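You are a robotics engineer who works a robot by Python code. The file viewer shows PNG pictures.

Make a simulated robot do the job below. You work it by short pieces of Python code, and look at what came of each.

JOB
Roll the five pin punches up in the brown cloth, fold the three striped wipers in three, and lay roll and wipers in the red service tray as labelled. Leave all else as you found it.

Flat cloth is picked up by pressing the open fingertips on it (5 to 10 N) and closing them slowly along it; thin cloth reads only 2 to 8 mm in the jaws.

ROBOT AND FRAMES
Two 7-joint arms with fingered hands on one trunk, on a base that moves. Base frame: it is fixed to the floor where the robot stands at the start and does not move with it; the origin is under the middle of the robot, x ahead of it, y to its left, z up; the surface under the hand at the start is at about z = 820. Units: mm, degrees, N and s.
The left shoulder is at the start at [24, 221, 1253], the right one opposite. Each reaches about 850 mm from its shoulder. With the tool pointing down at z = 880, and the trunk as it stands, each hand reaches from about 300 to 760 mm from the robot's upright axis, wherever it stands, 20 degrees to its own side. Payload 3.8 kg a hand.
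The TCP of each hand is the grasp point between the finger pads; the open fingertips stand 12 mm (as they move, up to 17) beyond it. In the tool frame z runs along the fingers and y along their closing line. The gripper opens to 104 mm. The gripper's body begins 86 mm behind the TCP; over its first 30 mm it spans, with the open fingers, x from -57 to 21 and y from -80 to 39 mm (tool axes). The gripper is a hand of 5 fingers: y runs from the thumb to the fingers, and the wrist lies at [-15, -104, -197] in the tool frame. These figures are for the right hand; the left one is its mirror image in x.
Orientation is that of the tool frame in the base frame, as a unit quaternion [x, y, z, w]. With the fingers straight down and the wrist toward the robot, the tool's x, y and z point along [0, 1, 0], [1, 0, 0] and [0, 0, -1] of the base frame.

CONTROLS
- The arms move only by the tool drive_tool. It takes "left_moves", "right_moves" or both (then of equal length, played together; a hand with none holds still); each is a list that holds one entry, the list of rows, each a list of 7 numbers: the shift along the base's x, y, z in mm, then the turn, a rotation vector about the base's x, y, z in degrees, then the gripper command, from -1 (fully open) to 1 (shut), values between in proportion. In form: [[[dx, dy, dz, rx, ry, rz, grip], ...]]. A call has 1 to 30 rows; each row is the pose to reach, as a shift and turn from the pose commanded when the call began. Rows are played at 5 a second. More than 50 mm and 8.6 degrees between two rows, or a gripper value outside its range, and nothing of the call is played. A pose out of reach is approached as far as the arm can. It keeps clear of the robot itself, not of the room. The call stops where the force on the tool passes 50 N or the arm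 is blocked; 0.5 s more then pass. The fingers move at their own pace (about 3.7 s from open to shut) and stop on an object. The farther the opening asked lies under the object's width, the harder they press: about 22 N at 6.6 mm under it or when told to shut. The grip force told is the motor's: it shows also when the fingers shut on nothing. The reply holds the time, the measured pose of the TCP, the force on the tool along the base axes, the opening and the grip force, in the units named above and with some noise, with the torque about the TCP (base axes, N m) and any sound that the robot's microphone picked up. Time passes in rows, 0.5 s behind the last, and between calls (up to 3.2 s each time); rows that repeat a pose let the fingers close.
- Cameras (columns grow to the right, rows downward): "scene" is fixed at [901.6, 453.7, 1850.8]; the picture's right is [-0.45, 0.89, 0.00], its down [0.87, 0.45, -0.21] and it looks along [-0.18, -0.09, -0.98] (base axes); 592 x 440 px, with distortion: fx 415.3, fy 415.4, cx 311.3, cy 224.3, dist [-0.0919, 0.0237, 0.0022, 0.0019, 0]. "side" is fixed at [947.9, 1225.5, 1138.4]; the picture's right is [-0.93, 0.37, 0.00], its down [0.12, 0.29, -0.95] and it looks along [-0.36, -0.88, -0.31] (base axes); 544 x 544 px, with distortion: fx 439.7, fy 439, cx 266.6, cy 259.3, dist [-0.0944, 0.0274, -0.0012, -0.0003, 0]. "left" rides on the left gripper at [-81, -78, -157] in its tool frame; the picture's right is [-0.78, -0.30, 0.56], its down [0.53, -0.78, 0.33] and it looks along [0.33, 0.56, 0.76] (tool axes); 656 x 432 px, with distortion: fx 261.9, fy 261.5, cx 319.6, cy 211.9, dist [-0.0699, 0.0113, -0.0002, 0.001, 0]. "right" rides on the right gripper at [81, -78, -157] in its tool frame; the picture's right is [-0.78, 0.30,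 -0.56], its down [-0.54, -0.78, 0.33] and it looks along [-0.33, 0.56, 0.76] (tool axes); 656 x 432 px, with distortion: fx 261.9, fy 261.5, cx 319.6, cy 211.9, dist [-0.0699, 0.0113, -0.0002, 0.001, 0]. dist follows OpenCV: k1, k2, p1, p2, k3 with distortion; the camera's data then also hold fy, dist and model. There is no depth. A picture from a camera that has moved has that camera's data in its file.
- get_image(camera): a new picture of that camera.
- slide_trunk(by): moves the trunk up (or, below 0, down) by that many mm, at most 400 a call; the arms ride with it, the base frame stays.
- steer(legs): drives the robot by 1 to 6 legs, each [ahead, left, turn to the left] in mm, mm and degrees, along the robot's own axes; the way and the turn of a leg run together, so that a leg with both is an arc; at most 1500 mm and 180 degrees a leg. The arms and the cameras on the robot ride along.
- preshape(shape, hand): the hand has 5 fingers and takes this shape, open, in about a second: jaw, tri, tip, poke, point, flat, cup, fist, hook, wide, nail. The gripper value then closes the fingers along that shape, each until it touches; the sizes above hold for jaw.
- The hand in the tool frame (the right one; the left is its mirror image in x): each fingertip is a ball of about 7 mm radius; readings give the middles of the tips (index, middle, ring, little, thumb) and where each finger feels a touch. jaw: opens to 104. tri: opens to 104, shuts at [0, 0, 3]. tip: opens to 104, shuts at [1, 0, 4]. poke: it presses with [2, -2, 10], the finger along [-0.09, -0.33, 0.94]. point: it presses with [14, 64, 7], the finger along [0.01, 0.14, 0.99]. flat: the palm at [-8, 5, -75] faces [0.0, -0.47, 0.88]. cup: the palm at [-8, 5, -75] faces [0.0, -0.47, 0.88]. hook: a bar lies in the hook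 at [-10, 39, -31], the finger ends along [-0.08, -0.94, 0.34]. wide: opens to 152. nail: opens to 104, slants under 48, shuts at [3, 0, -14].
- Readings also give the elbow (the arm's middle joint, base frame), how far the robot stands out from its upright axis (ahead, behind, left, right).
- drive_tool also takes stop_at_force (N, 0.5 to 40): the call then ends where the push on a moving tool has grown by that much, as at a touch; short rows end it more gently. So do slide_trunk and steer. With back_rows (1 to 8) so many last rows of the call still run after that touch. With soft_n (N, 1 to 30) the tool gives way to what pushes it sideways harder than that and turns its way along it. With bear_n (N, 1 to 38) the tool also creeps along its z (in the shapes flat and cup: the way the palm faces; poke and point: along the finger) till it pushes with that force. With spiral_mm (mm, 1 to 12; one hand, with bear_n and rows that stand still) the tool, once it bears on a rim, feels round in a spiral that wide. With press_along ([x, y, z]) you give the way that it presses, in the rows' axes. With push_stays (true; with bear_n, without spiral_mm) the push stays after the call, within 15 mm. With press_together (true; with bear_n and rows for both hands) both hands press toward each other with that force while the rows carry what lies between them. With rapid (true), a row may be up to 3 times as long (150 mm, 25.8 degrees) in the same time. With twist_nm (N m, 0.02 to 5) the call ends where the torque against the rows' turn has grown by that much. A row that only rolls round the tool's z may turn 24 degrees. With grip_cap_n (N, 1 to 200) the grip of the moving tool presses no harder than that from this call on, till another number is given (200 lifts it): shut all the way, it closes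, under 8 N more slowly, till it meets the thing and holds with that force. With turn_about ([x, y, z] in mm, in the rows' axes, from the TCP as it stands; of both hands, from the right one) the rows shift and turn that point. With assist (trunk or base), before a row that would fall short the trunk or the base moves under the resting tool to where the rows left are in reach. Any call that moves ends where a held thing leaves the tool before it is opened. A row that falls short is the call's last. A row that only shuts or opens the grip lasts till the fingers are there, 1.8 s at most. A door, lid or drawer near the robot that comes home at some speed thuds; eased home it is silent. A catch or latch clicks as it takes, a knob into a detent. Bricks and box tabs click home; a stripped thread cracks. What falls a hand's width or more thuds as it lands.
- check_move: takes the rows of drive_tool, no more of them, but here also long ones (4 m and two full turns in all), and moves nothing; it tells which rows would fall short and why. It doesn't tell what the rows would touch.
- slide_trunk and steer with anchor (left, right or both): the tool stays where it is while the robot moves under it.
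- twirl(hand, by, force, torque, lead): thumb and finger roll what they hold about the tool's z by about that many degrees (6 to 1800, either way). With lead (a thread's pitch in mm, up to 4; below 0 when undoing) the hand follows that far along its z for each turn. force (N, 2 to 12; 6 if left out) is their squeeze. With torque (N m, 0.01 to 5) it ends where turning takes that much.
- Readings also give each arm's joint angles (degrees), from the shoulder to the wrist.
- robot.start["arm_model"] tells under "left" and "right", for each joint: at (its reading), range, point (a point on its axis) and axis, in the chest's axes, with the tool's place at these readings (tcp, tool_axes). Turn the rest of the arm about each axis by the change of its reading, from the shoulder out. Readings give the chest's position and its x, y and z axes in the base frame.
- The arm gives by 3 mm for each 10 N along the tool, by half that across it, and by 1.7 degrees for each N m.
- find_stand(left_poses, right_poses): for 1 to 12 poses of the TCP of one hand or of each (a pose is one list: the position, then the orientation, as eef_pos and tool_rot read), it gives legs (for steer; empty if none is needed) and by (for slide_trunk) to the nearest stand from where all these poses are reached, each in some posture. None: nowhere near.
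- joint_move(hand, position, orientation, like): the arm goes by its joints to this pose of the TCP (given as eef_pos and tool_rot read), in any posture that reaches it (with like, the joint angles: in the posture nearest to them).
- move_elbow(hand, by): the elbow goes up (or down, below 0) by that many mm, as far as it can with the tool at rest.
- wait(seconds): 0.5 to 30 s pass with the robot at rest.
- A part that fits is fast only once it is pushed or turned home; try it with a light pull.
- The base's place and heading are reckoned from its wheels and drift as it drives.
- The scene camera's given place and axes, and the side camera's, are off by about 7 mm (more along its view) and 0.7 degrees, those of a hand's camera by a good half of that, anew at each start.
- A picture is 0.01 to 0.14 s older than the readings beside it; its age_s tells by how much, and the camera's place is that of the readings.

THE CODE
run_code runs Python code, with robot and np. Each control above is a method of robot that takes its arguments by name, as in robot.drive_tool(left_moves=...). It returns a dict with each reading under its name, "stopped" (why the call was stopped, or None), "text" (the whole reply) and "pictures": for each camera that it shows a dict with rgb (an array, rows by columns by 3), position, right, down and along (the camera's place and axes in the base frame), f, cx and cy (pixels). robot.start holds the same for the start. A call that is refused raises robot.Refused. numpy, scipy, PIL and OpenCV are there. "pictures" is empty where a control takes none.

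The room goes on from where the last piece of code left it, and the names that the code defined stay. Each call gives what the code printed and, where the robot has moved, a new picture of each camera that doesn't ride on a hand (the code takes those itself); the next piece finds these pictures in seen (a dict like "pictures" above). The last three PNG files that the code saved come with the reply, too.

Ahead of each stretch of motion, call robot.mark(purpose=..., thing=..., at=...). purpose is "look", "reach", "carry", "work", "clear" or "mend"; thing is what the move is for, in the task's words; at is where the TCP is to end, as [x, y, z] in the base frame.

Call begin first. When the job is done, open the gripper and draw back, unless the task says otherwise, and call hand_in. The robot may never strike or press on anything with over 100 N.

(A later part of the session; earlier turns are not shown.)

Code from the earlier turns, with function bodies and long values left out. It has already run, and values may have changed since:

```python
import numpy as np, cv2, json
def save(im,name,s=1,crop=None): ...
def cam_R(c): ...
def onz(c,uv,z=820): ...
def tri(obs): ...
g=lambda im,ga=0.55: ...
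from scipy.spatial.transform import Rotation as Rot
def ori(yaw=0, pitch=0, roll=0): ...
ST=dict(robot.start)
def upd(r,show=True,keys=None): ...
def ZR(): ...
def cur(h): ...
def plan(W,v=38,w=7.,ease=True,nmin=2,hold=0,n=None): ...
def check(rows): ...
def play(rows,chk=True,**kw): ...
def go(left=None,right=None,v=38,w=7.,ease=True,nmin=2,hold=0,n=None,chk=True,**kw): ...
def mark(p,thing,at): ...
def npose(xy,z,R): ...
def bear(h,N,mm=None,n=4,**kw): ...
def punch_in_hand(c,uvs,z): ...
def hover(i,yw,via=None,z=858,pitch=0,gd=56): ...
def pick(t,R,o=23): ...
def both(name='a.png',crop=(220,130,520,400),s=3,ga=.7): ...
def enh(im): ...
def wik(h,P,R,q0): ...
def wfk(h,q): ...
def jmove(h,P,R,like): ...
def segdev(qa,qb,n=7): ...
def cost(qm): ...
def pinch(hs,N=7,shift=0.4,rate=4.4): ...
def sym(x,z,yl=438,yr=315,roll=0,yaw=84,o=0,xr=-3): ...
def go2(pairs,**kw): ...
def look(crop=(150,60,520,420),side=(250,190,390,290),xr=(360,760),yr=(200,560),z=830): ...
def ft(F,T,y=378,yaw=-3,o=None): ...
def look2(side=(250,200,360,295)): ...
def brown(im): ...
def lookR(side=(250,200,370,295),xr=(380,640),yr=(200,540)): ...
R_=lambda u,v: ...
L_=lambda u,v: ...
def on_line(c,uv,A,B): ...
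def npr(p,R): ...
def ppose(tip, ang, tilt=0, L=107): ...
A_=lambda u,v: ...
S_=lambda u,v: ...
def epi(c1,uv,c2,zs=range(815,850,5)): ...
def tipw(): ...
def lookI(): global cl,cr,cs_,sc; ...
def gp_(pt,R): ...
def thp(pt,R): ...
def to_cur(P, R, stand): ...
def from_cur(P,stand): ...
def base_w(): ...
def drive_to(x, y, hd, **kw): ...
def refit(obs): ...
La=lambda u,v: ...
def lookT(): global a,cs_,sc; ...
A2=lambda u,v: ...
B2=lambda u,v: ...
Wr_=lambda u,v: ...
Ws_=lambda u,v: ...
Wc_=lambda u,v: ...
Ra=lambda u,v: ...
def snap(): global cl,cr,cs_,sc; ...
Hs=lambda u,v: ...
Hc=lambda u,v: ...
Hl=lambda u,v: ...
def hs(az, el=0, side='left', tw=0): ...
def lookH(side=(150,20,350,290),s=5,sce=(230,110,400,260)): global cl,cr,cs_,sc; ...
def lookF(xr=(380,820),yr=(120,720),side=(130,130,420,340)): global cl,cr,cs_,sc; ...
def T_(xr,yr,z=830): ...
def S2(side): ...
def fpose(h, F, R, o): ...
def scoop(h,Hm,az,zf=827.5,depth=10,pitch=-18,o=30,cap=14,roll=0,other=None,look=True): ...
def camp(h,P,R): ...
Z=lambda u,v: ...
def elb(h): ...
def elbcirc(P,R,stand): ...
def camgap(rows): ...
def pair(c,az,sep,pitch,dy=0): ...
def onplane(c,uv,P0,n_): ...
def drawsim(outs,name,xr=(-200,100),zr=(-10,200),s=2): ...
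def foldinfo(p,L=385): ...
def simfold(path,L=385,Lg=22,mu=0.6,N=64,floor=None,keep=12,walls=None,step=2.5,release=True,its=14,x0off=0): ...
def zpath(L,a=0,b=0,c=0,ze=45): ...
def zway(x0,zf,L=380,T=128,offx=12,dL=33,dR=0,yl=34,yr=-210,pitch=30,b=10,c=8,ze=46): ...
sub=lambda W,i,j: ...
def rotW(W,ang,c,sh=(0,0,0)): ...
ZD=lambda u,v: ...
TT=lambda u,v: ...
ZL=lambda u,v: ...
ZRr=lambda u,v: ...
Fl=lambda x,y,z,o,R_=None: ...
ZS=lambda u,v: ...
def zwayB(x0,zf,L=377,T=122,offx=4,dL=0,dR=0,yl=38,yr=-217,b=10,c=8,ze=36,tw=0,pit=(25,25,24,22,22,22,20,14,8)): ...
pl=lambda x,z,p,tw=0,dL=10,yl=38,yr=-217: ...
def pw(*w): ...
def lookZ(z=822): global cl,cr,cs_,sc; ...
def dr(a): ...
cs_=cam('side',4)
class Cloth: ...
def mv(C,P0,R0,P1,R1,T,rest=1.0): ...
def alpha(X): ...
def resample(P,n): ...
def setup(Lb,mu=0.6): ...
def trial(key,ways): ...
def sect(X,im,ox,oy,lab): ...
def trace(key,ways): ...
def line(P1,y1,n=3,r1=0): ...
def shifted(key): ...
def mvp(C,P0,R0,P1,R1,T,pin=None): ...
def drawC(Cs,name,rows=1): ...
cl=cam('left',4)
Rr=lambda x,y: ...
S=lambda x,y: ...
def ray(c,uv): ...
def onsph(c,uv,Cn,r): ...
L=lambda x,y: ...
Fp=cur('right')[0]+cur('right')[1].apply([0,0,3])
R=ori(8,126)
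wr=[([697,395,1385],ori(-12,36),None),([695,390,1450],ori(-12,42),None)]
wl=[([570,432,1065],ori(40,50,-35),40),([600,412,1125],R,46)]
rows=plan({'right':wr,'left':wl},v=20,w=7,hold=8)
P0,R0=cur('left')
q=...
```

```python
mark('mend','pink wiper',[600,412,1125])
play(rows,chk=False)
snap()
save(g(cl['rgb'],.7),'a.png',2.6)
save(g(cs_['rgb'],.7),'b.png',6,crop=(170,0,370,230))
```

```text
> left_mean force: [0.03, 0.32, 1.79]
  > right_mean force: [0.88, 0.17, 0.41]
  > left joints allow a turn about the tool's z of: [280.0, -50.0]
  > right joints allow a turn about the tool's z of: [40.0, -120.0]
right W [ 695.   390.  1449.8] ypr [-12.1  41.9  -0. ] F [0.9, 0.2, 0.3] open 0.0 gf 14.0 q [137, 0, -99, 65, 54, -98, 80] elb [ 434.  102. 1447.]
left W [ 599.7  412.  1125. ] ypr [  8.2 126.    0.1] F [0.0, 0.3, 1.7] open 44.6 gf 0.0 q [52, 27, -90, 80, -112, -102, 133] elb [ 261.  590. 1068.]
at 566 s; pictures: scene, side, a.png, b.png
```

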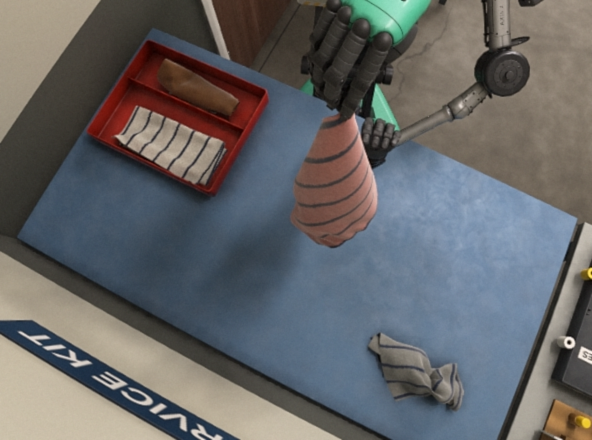

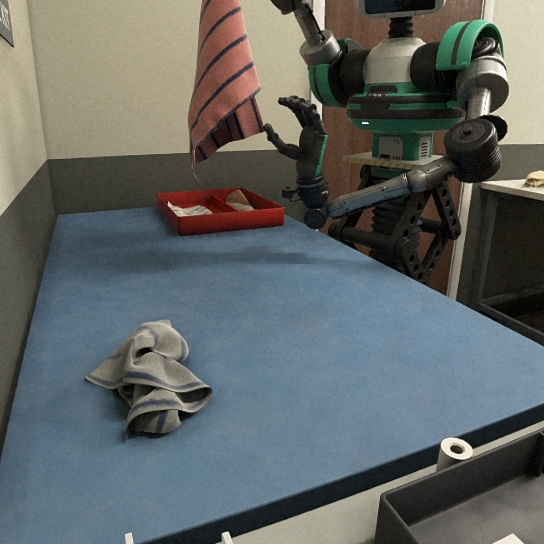

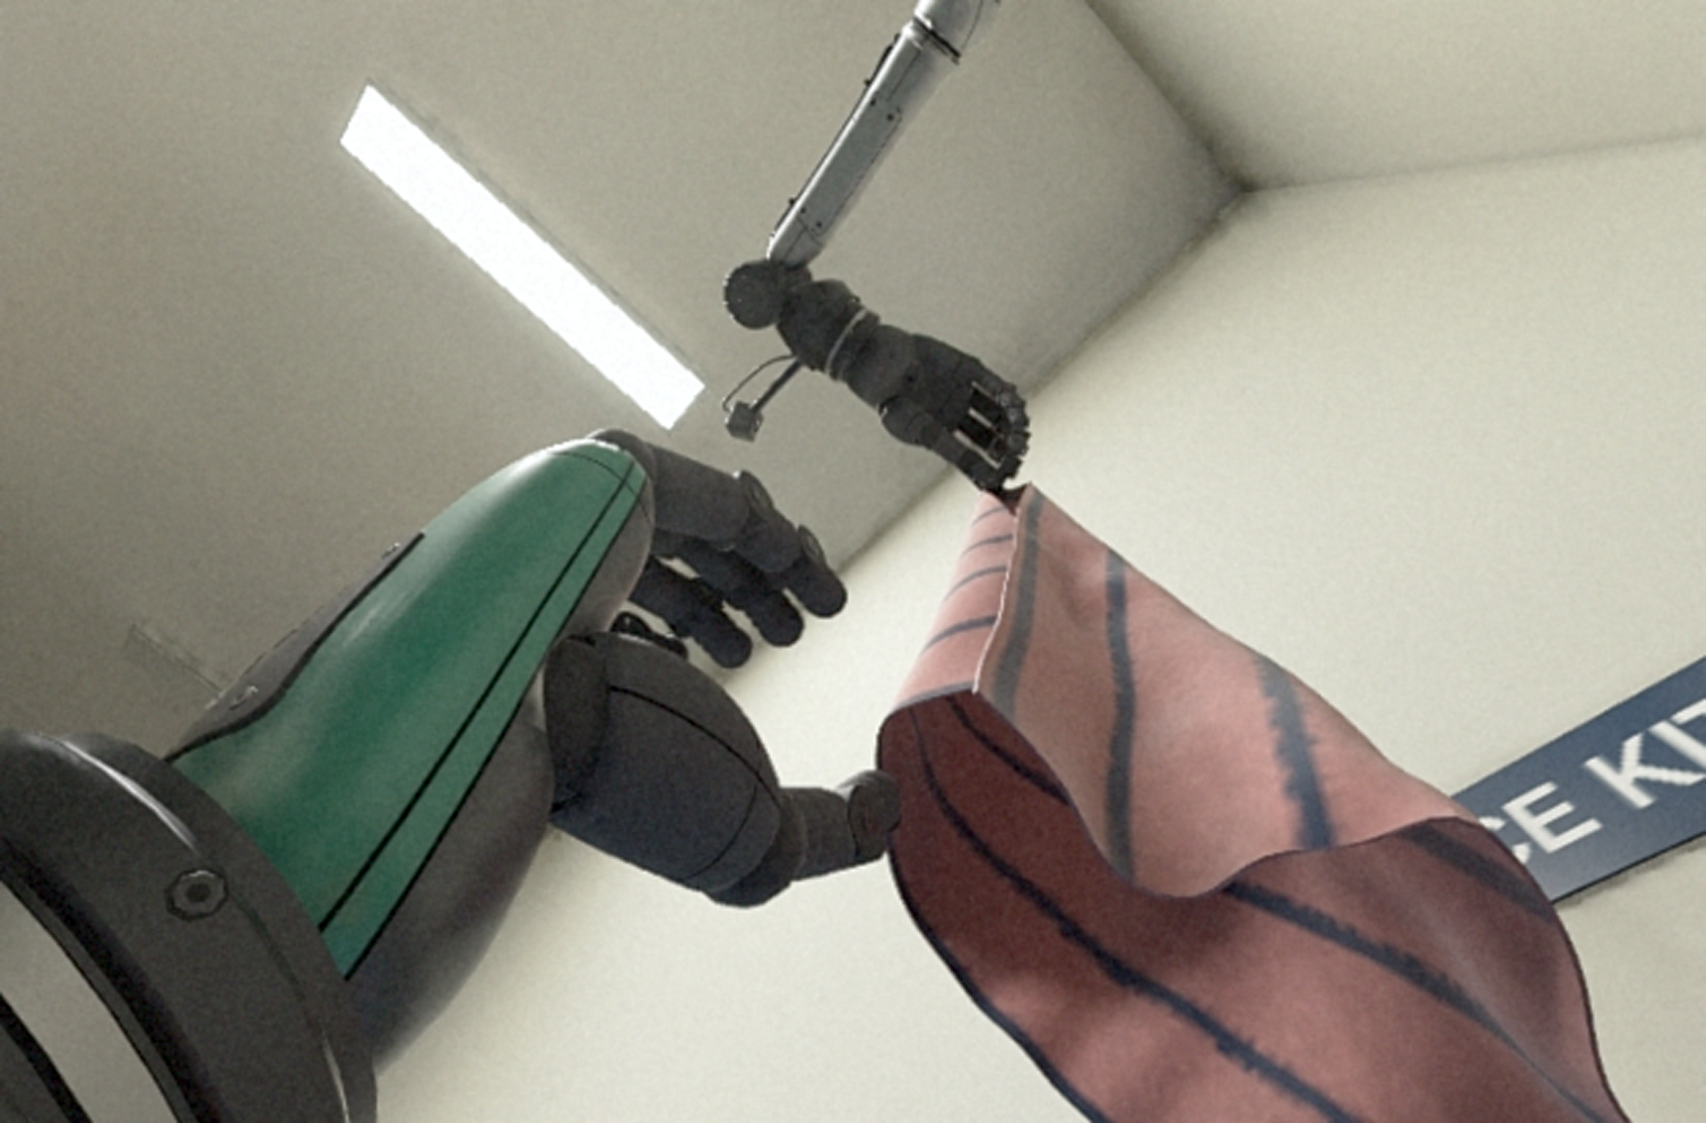

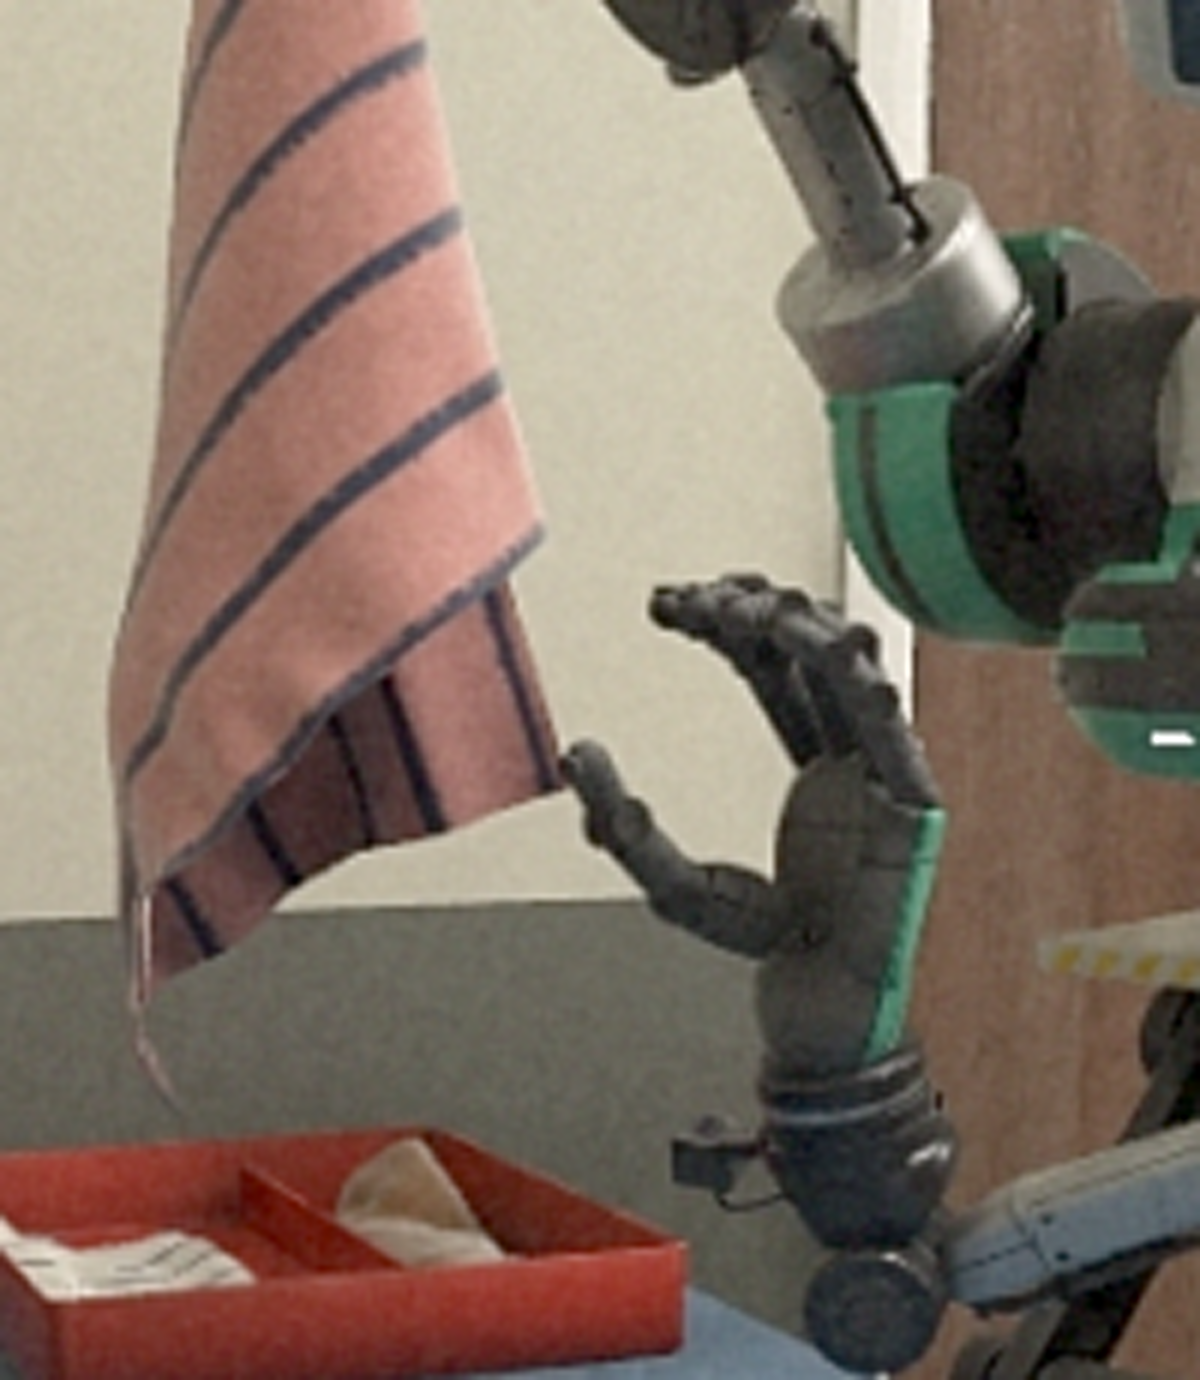

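```python
upd(robot.wait(seconds=1),False); snap()
Fp=cur('right')[0]+cur('right')[1].apply([0,0,3])
L=lambda x,y:(x/2.6-.5,y/2.6-.5)
print('fold',tri([(cl,L(880,735)),(cs_,(170+543/6-.5,532/6-.5))]))
print('G',tri([(cl,L(975,692)),(cs_,(170+565/6-.5,790/6-.5))]))
for u in [(880,730),(897,710),(925,697),(970,689)]: print(u,[onz(cl,L(*u),z) for z in (1170,1176)],onsph(cl,L(*u),Fp,283))
save(g(cl['rgb'],.7),'a.png',8,crop=(290,180,470,340))
```

```text
fold (array([ 645.9,  447. , 1175.2]), [array([-1.3, -0.8]), array([-0.8,  0.3])])
G (array([ 607.7,  373.6, 1096.8]), [array([0.9, 0.6]), array([ 0.3, -0.1])])
(880, 730) [array([ 642.7,  441.8, 1170. ]), array([ 646.2,  445.5, 1176. ])] ([array([ 645.,  445., 1175.]), array([ 827.,  638., 1489.])], 42141)
(897, 710) [array([ 640.3,  430.8, 1170. ]), array([ 643.7,  434.1, 1176. ])] ([array([ 642.,  433., 1173.]), array([ 837.,  625., 1518.])], 48456)
(925, 697) [array([ 642.9,  419.4, 1170. ]), array([ 646.4,  422.4, 1176. ])] ([array([ 644.,  420., 1171.]), array([ 857.,  605., 1539.])], 53662)
(970, 689) [array([ 651.1,  405.6, 1170. ]), array([ 654.8,  408.2, 1176. ])] ([array([ 650.,  405., 1169.]), array([ 888.,  570., 1552.])], 57628)
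at 567 s; pictures: scene, side, a.png
```

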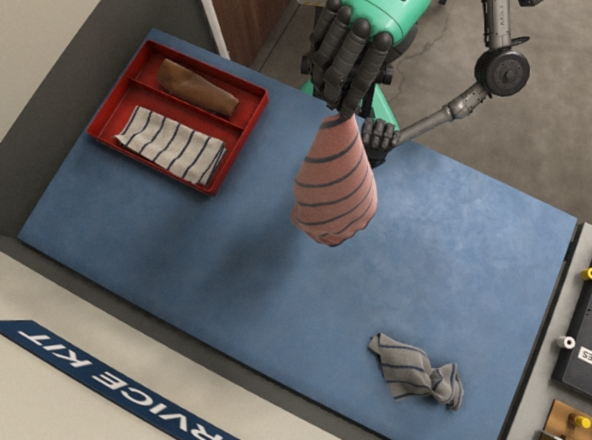

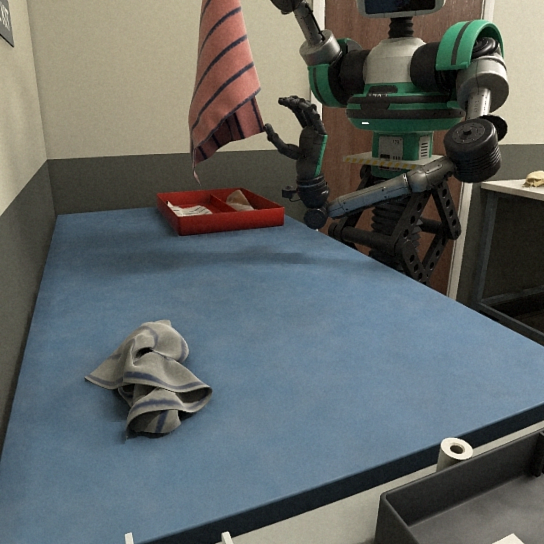

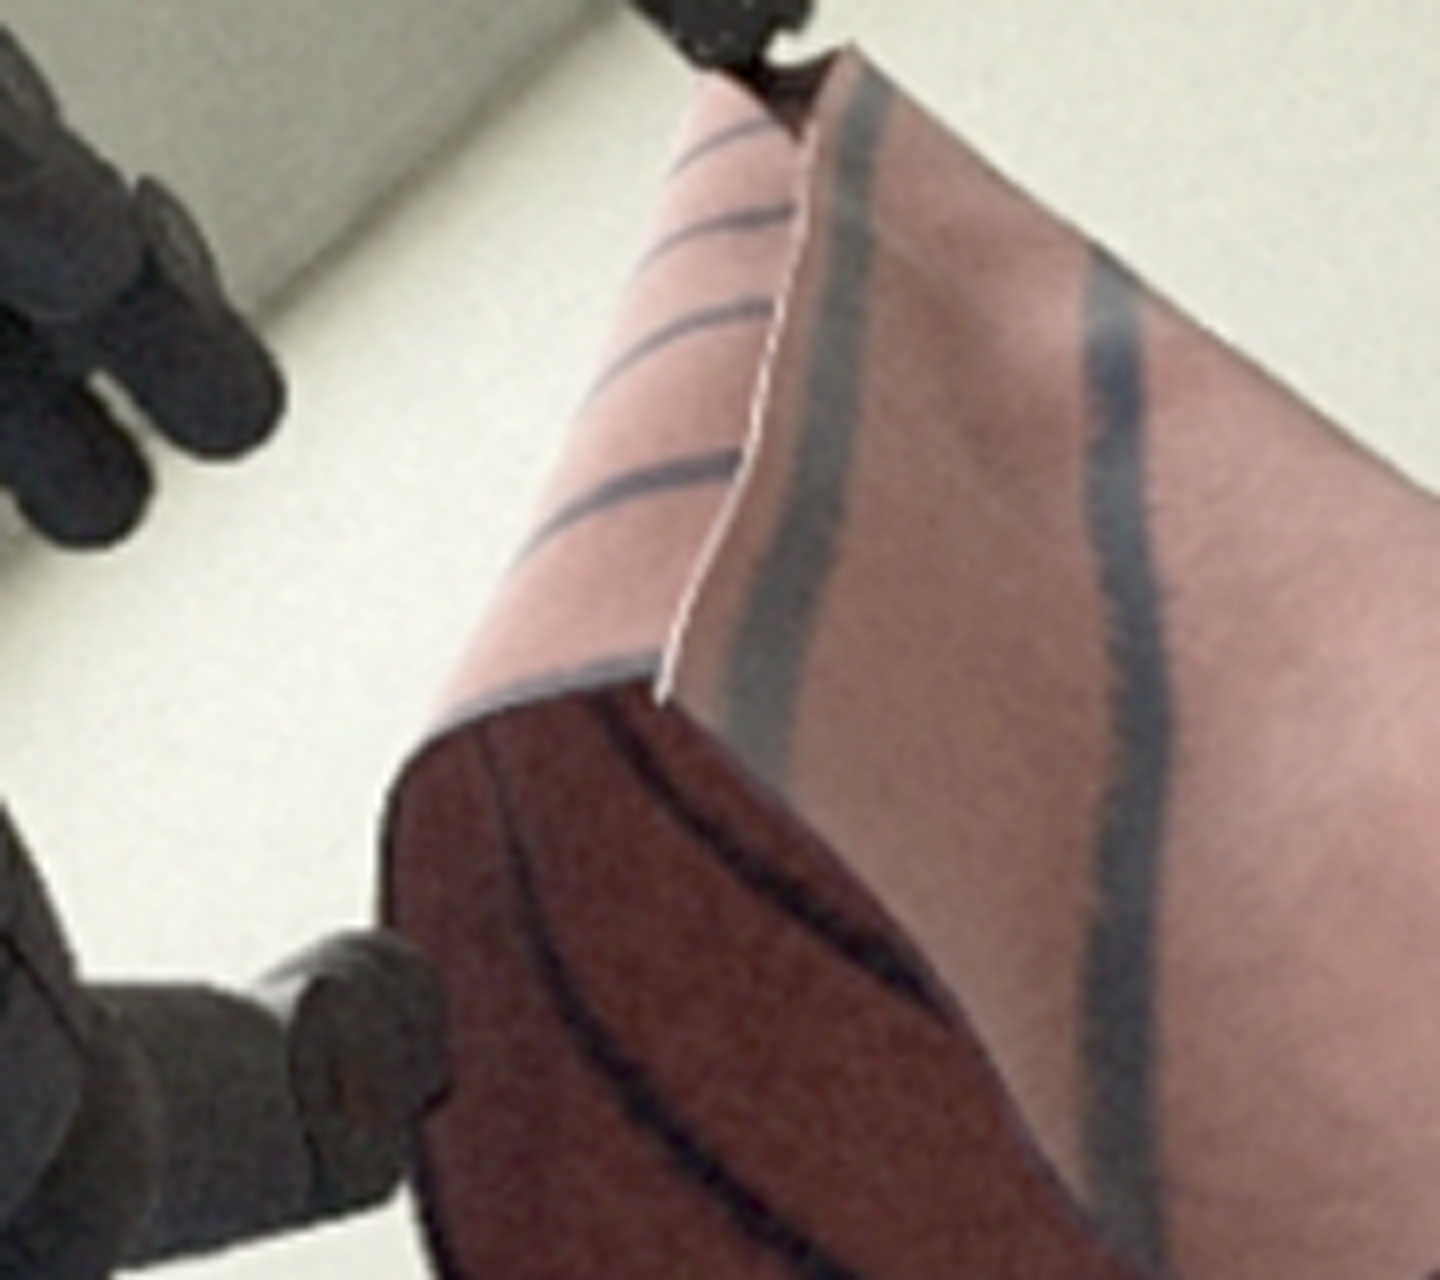

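```python
R=ori(12,126)
go(left=[([634,410,1150],R,46),([652,410,1178],R,46),([648,409,1207],R,46)],v=10,hold=1)
snap()
save(g(cl['rgb'],.7),'a.png',6,crop=(250,150,470,340))
save(g(cs_['rgb'],.7),'b.png',9,crop=(200,40,330,170))
```

```text
> left joints allow a turn about the tool's z of: [230.0, -60.0]
left W [ 648.6  409.  1207.5] ypr [ 11.8 126.1   0. ] F [0.2, 0.2, 1.1] open 44.6 gf 0.1 q [58, 24, -84, 81, -107, -92, 129] elb [ 288.  587. 1093.]
at 571 s; pictures: scene, side, a.png, b.png
```

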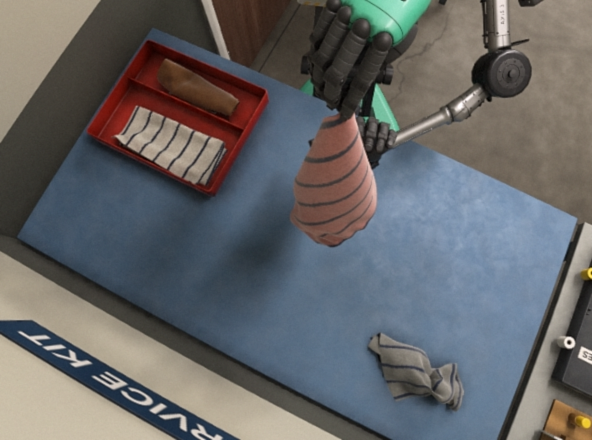

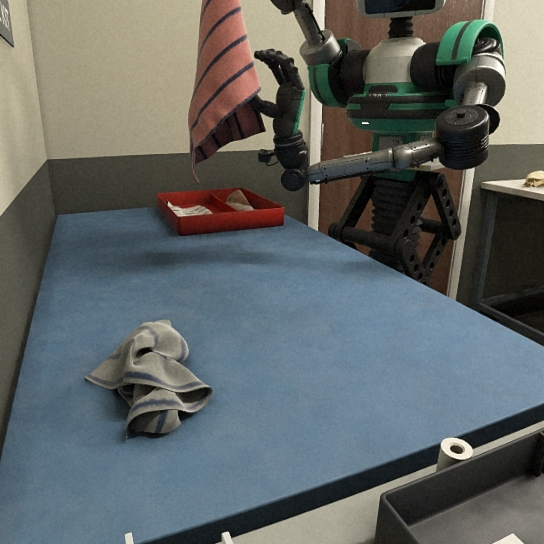

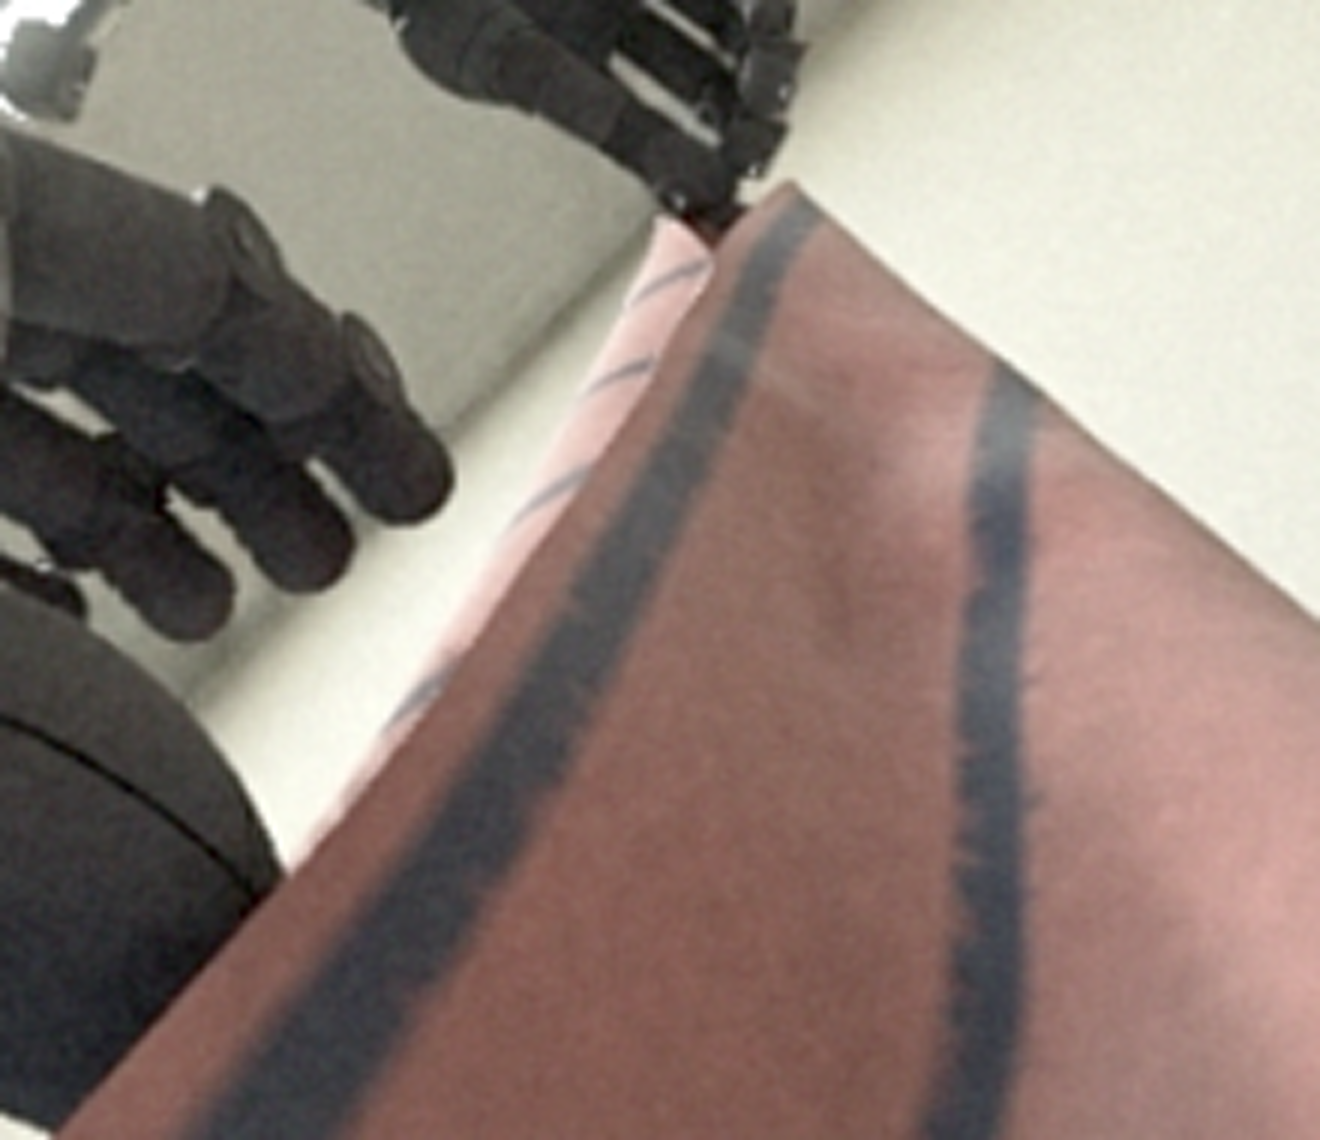

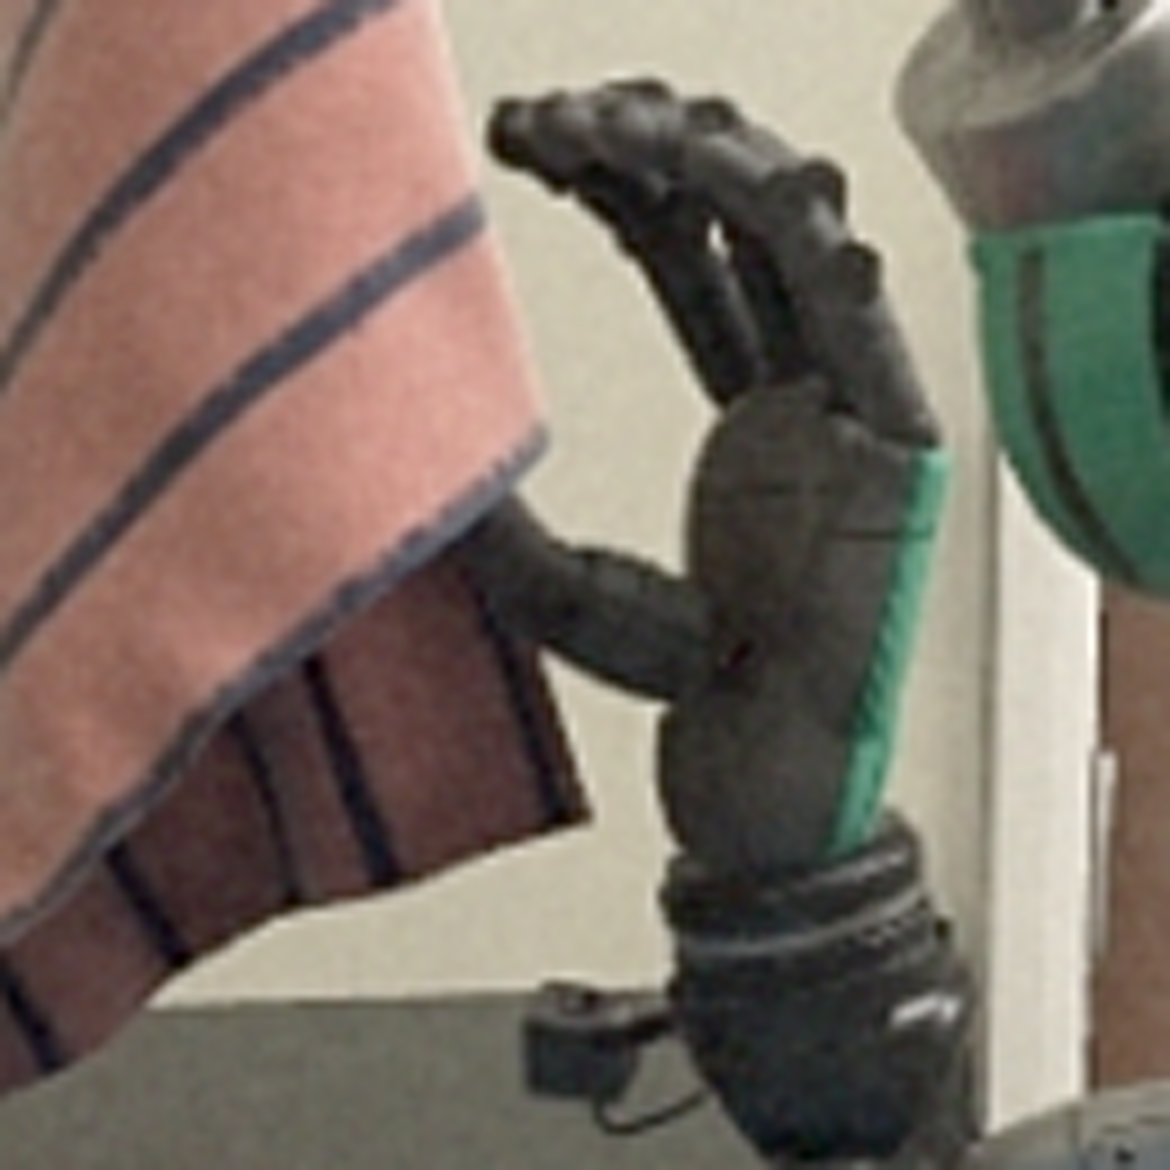

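```python
go(left=[([655,410,1193],R,0)],n=10,ease=False,hold=3,grip_cap_n=14)
print(ST['left_fingertips'])
go(left=[([625,425,1200],ori(4,122),None),([590,460,1215],ori(-8,116),None)],v=12,w=5,hold=3)
snap()
save(g(cl['rgb'],.7),'a.png',2.6)
save(g(cs_['rgb'],.7),'b.png',7,crop=(180,0,370,190))
```

```text
> left_mean force: [0.27, 0.18, 1.94]
  > right_mean force: [0.91, 0.17, 0.2]
  > left joints allow a turn about the tool's z of: [230.0, -50.0]
left W [ 654.5  410.5 1192.4] ypr [ 12.3 126.2  -0. ] F [0.2, 0.1, 2.1] open 0.0 gf 13.8 q [58, 22, -84, 77, -107, -94, 130] elb [ 291.  578. 1088.]
[[-7.4, 5.0, 4.5], [11.6, 3.5, 4.8], [26.8, -1.1, -0.2], [41.7, 2.5, -13.0], [1.0, -6.0, 4.3]]
  > left_mean force: [0.15, 0.31, 2.2]
  > right_mean force: [0.76, 0.37, 0.03]
  > left joints allow a turn about the tool's z of: [130.0, -210.0]
left W [ 589.7  459.7 1215.7] ypr [ -8.1 115.8   0.2] F [0.2, 0.4, 1.8] open 0.0 gf 14.0 q [60, 50, -87, 106, -102, -82, 147] elb [ 202.  674. 1135.]
at 579 s; pictures: scene, side, a.png, b.png
```

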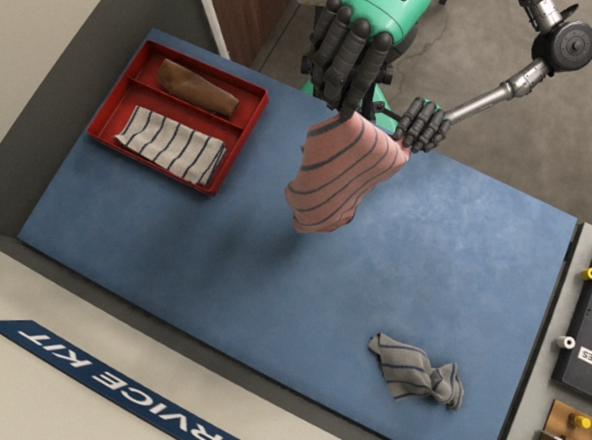

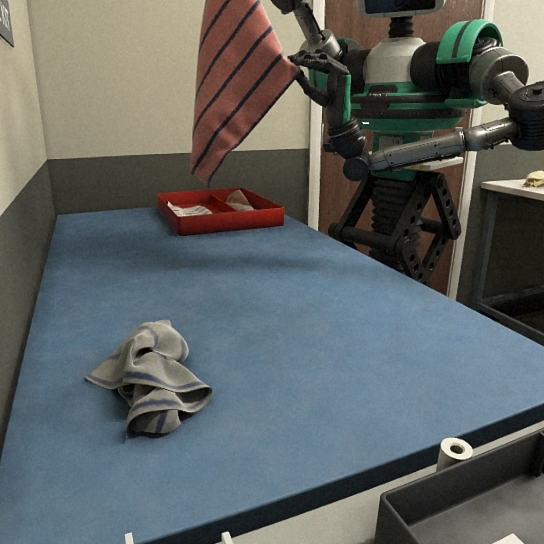

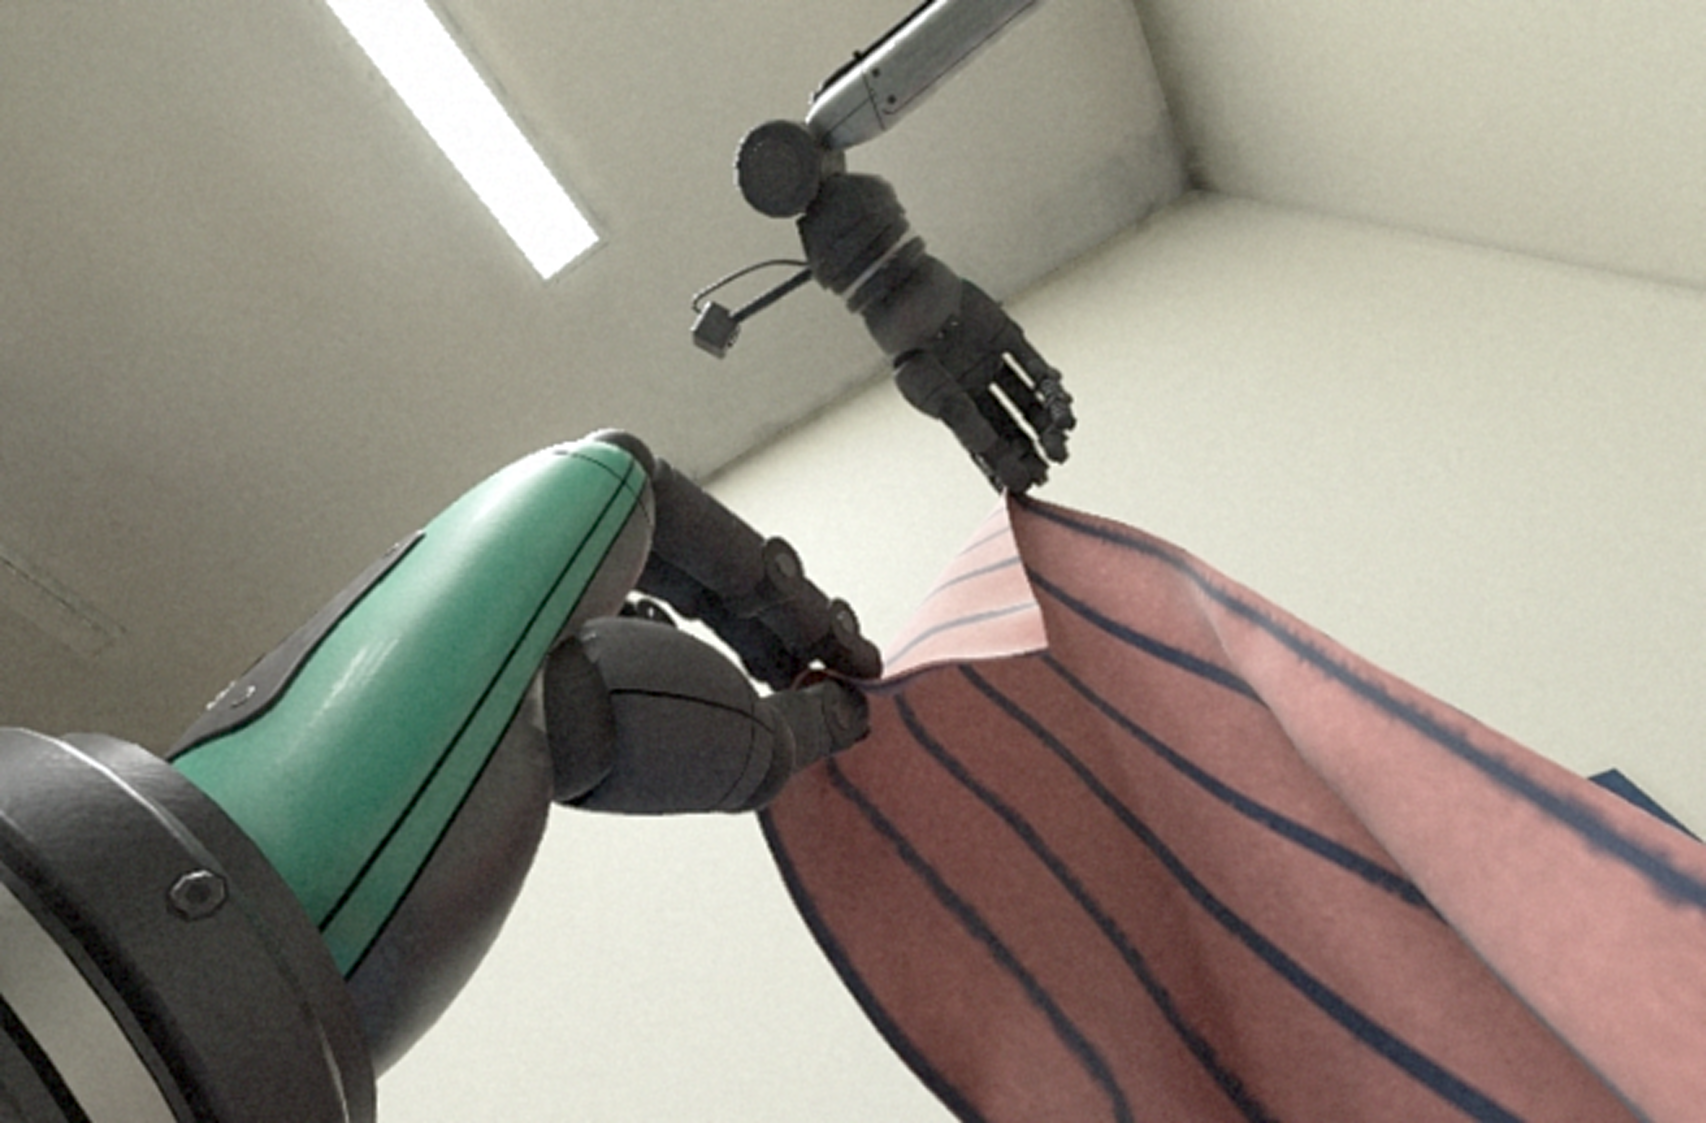

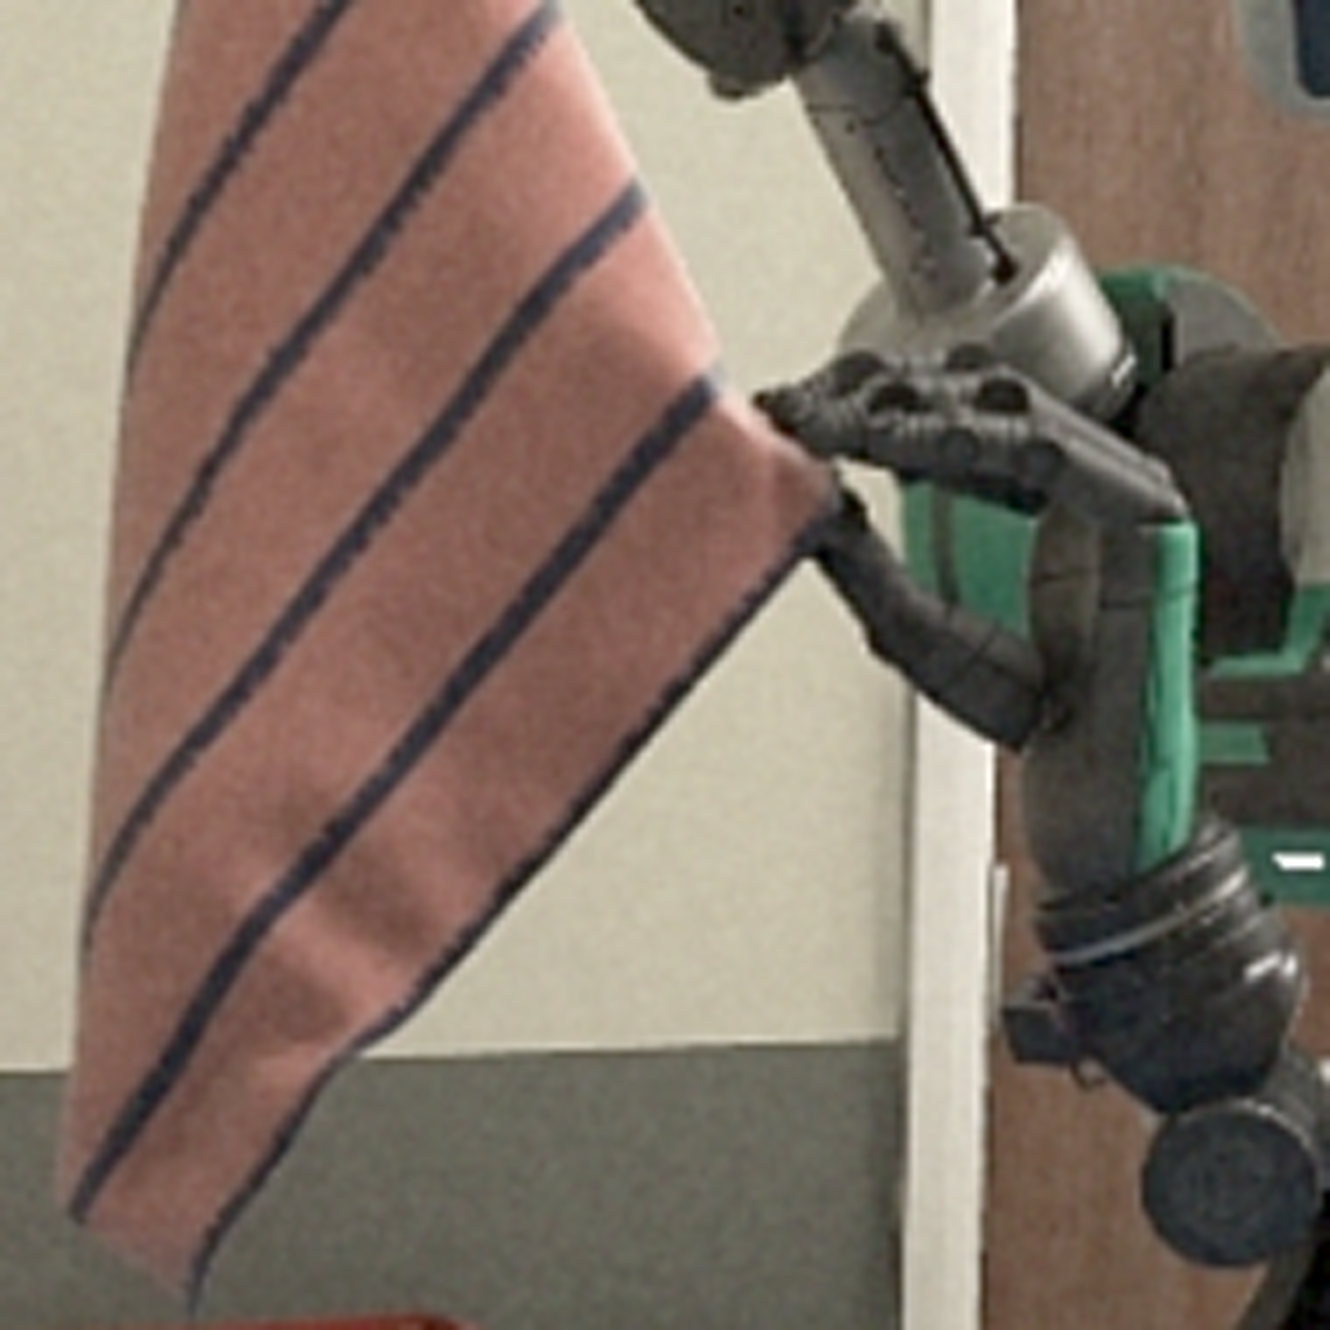

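```python
def FH(H,az,el,d): 
    a,e=np.radians([az,el]); return np.array(H,float)+d*np.array([np.cos(a)*np.cos(e),np.sin(a)*np.cos(e),np.sin(e)])
seq=[([635,475,1150],-55,50,262,-30,98,-5,36),([680,500,1020],-75,42,262,-52,76,8,28),([645,495,905],-85,34,260,-63,52,16,18),([600,482,856],-90,28,254,-68,38,20,12),([604,480,838],-90,24,245,-68,32,20,10)]
wl=[(H,ori(yl,pl_),None) for H,az,el,d,yl,pl_,yr,pr in seq]
wr=[(FH(H,az,el,d),ori(yr,pr),None) for H,az,el,d,yl,pl_,yr,pr in seq]
rows=plan({'left':wl,'right':wr},v=24,w=6,hold=1)
print(len(rows['left']),check(rows)); print(camgap(rows))
```

```text
27 left hand would fall short: row 5, 6, 7, 8, 9, 10, 11, 12, 13, 14, 15, 16, 17, 18, 19, 20, 21, 22, 23, 24, 25, 26, 27 (row 5: joint 7 at its end (1 is at the shoulder); short by 5.0 mm and 2.0 degrees; another posture of the arm reaches the last pose; with assist the robot looks for a place from which the rows are in reach)
(array([453., 440., 428., 417., 408., 399., 392., 388., 385., 384., 385., 386., 385., 384., 382., 380., 378., 376., 373., 370., 367., 362., 357., 347., 333.,
       327., 327.]), array([265., 264., 264., 264., 263., 261., 260., 259., 259., 260., 261., 262., 262., 262., 262., 261., 261., 261., 260., 260., 259., 259., 256., 252., 247.,
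       245., 245.]))
at 580 s; pictures: scene, side
```

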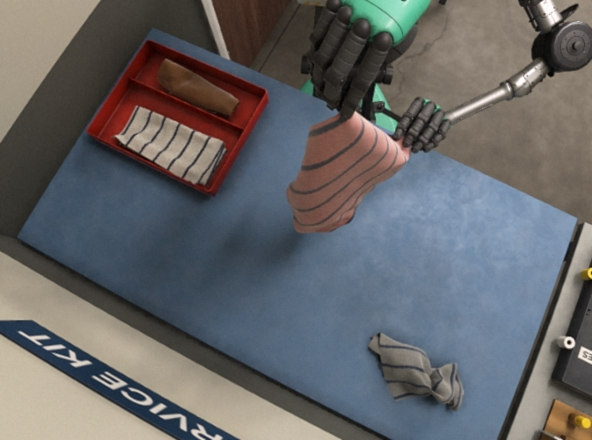

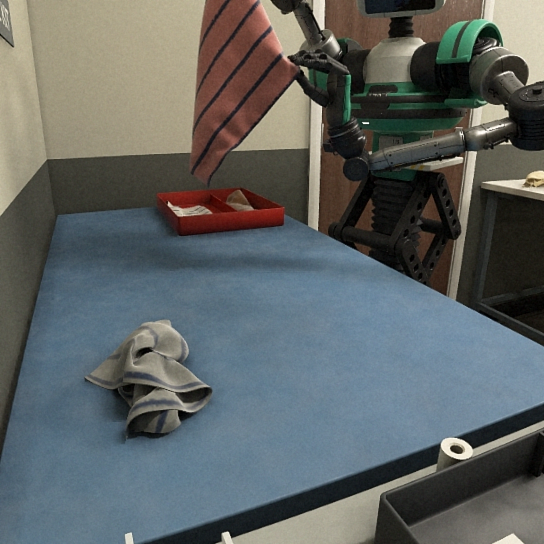

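```python
seq=[([635,480,1150],-40,52,262,-6,85,0,36),([685,515,1020],-52,43,262,-8,55,18,28),([655,515,905],-62,34,260,-22,35,34,18),([618,505,856],-66,28,254,-40,28,42,12),([623,505,838],-66,24,245,-48,28,44,10)]
wl=[(H,ori(yl,pl_),None) for H,az,el,d,yl,pl_,yr,pr in seq]
wr=[(FH(H,az,el,d),ori(yr,pr),None) for H,az,el,d,yl,pl_,yr,pr in seq]
rows=plan({'left':wl,'right':wr},v=24,w=6,hold=1)
t=check(rows); print(len(rows['left']),t); print(camgap(rows)[0].min(),camgap(rows)[1].max())
if 'every row is in reach' in t:
    mark('mend','pink wiper',[623,505,838])
    play(rows,chk=False)
    lookF(xr=(480,960),yr=(220,680),side=(130,150,400,330))
```

```text
27 every row is in reach
285.0 266.0
  > left joints allow a turn about the tool's z of: [80.0, -30.0]
  > right joints allow a turn about the tool's z of: [170.0, -10.0]
left W [623.2 504.7 837.4] ypr [-47.6  28.2  -0.3] F [0.1, 0.4, 0.7] open 0.0 gf 13.9 q [43, 42, -59, 69, -48, 41, 91] elb [ 195.  642. 1080.]
right W [714.5 300.9 937.7] ypr [44.1 10.3  0. ] F [0.9, -0.2, 0.7] open 0.0 gf 14.0 q [97, 41, -118, 98, 43, -30, 64] elb [ 521.  -83. 1255.]
at 587 s; pictures: scene, side, a.png, b.png, c.png
```

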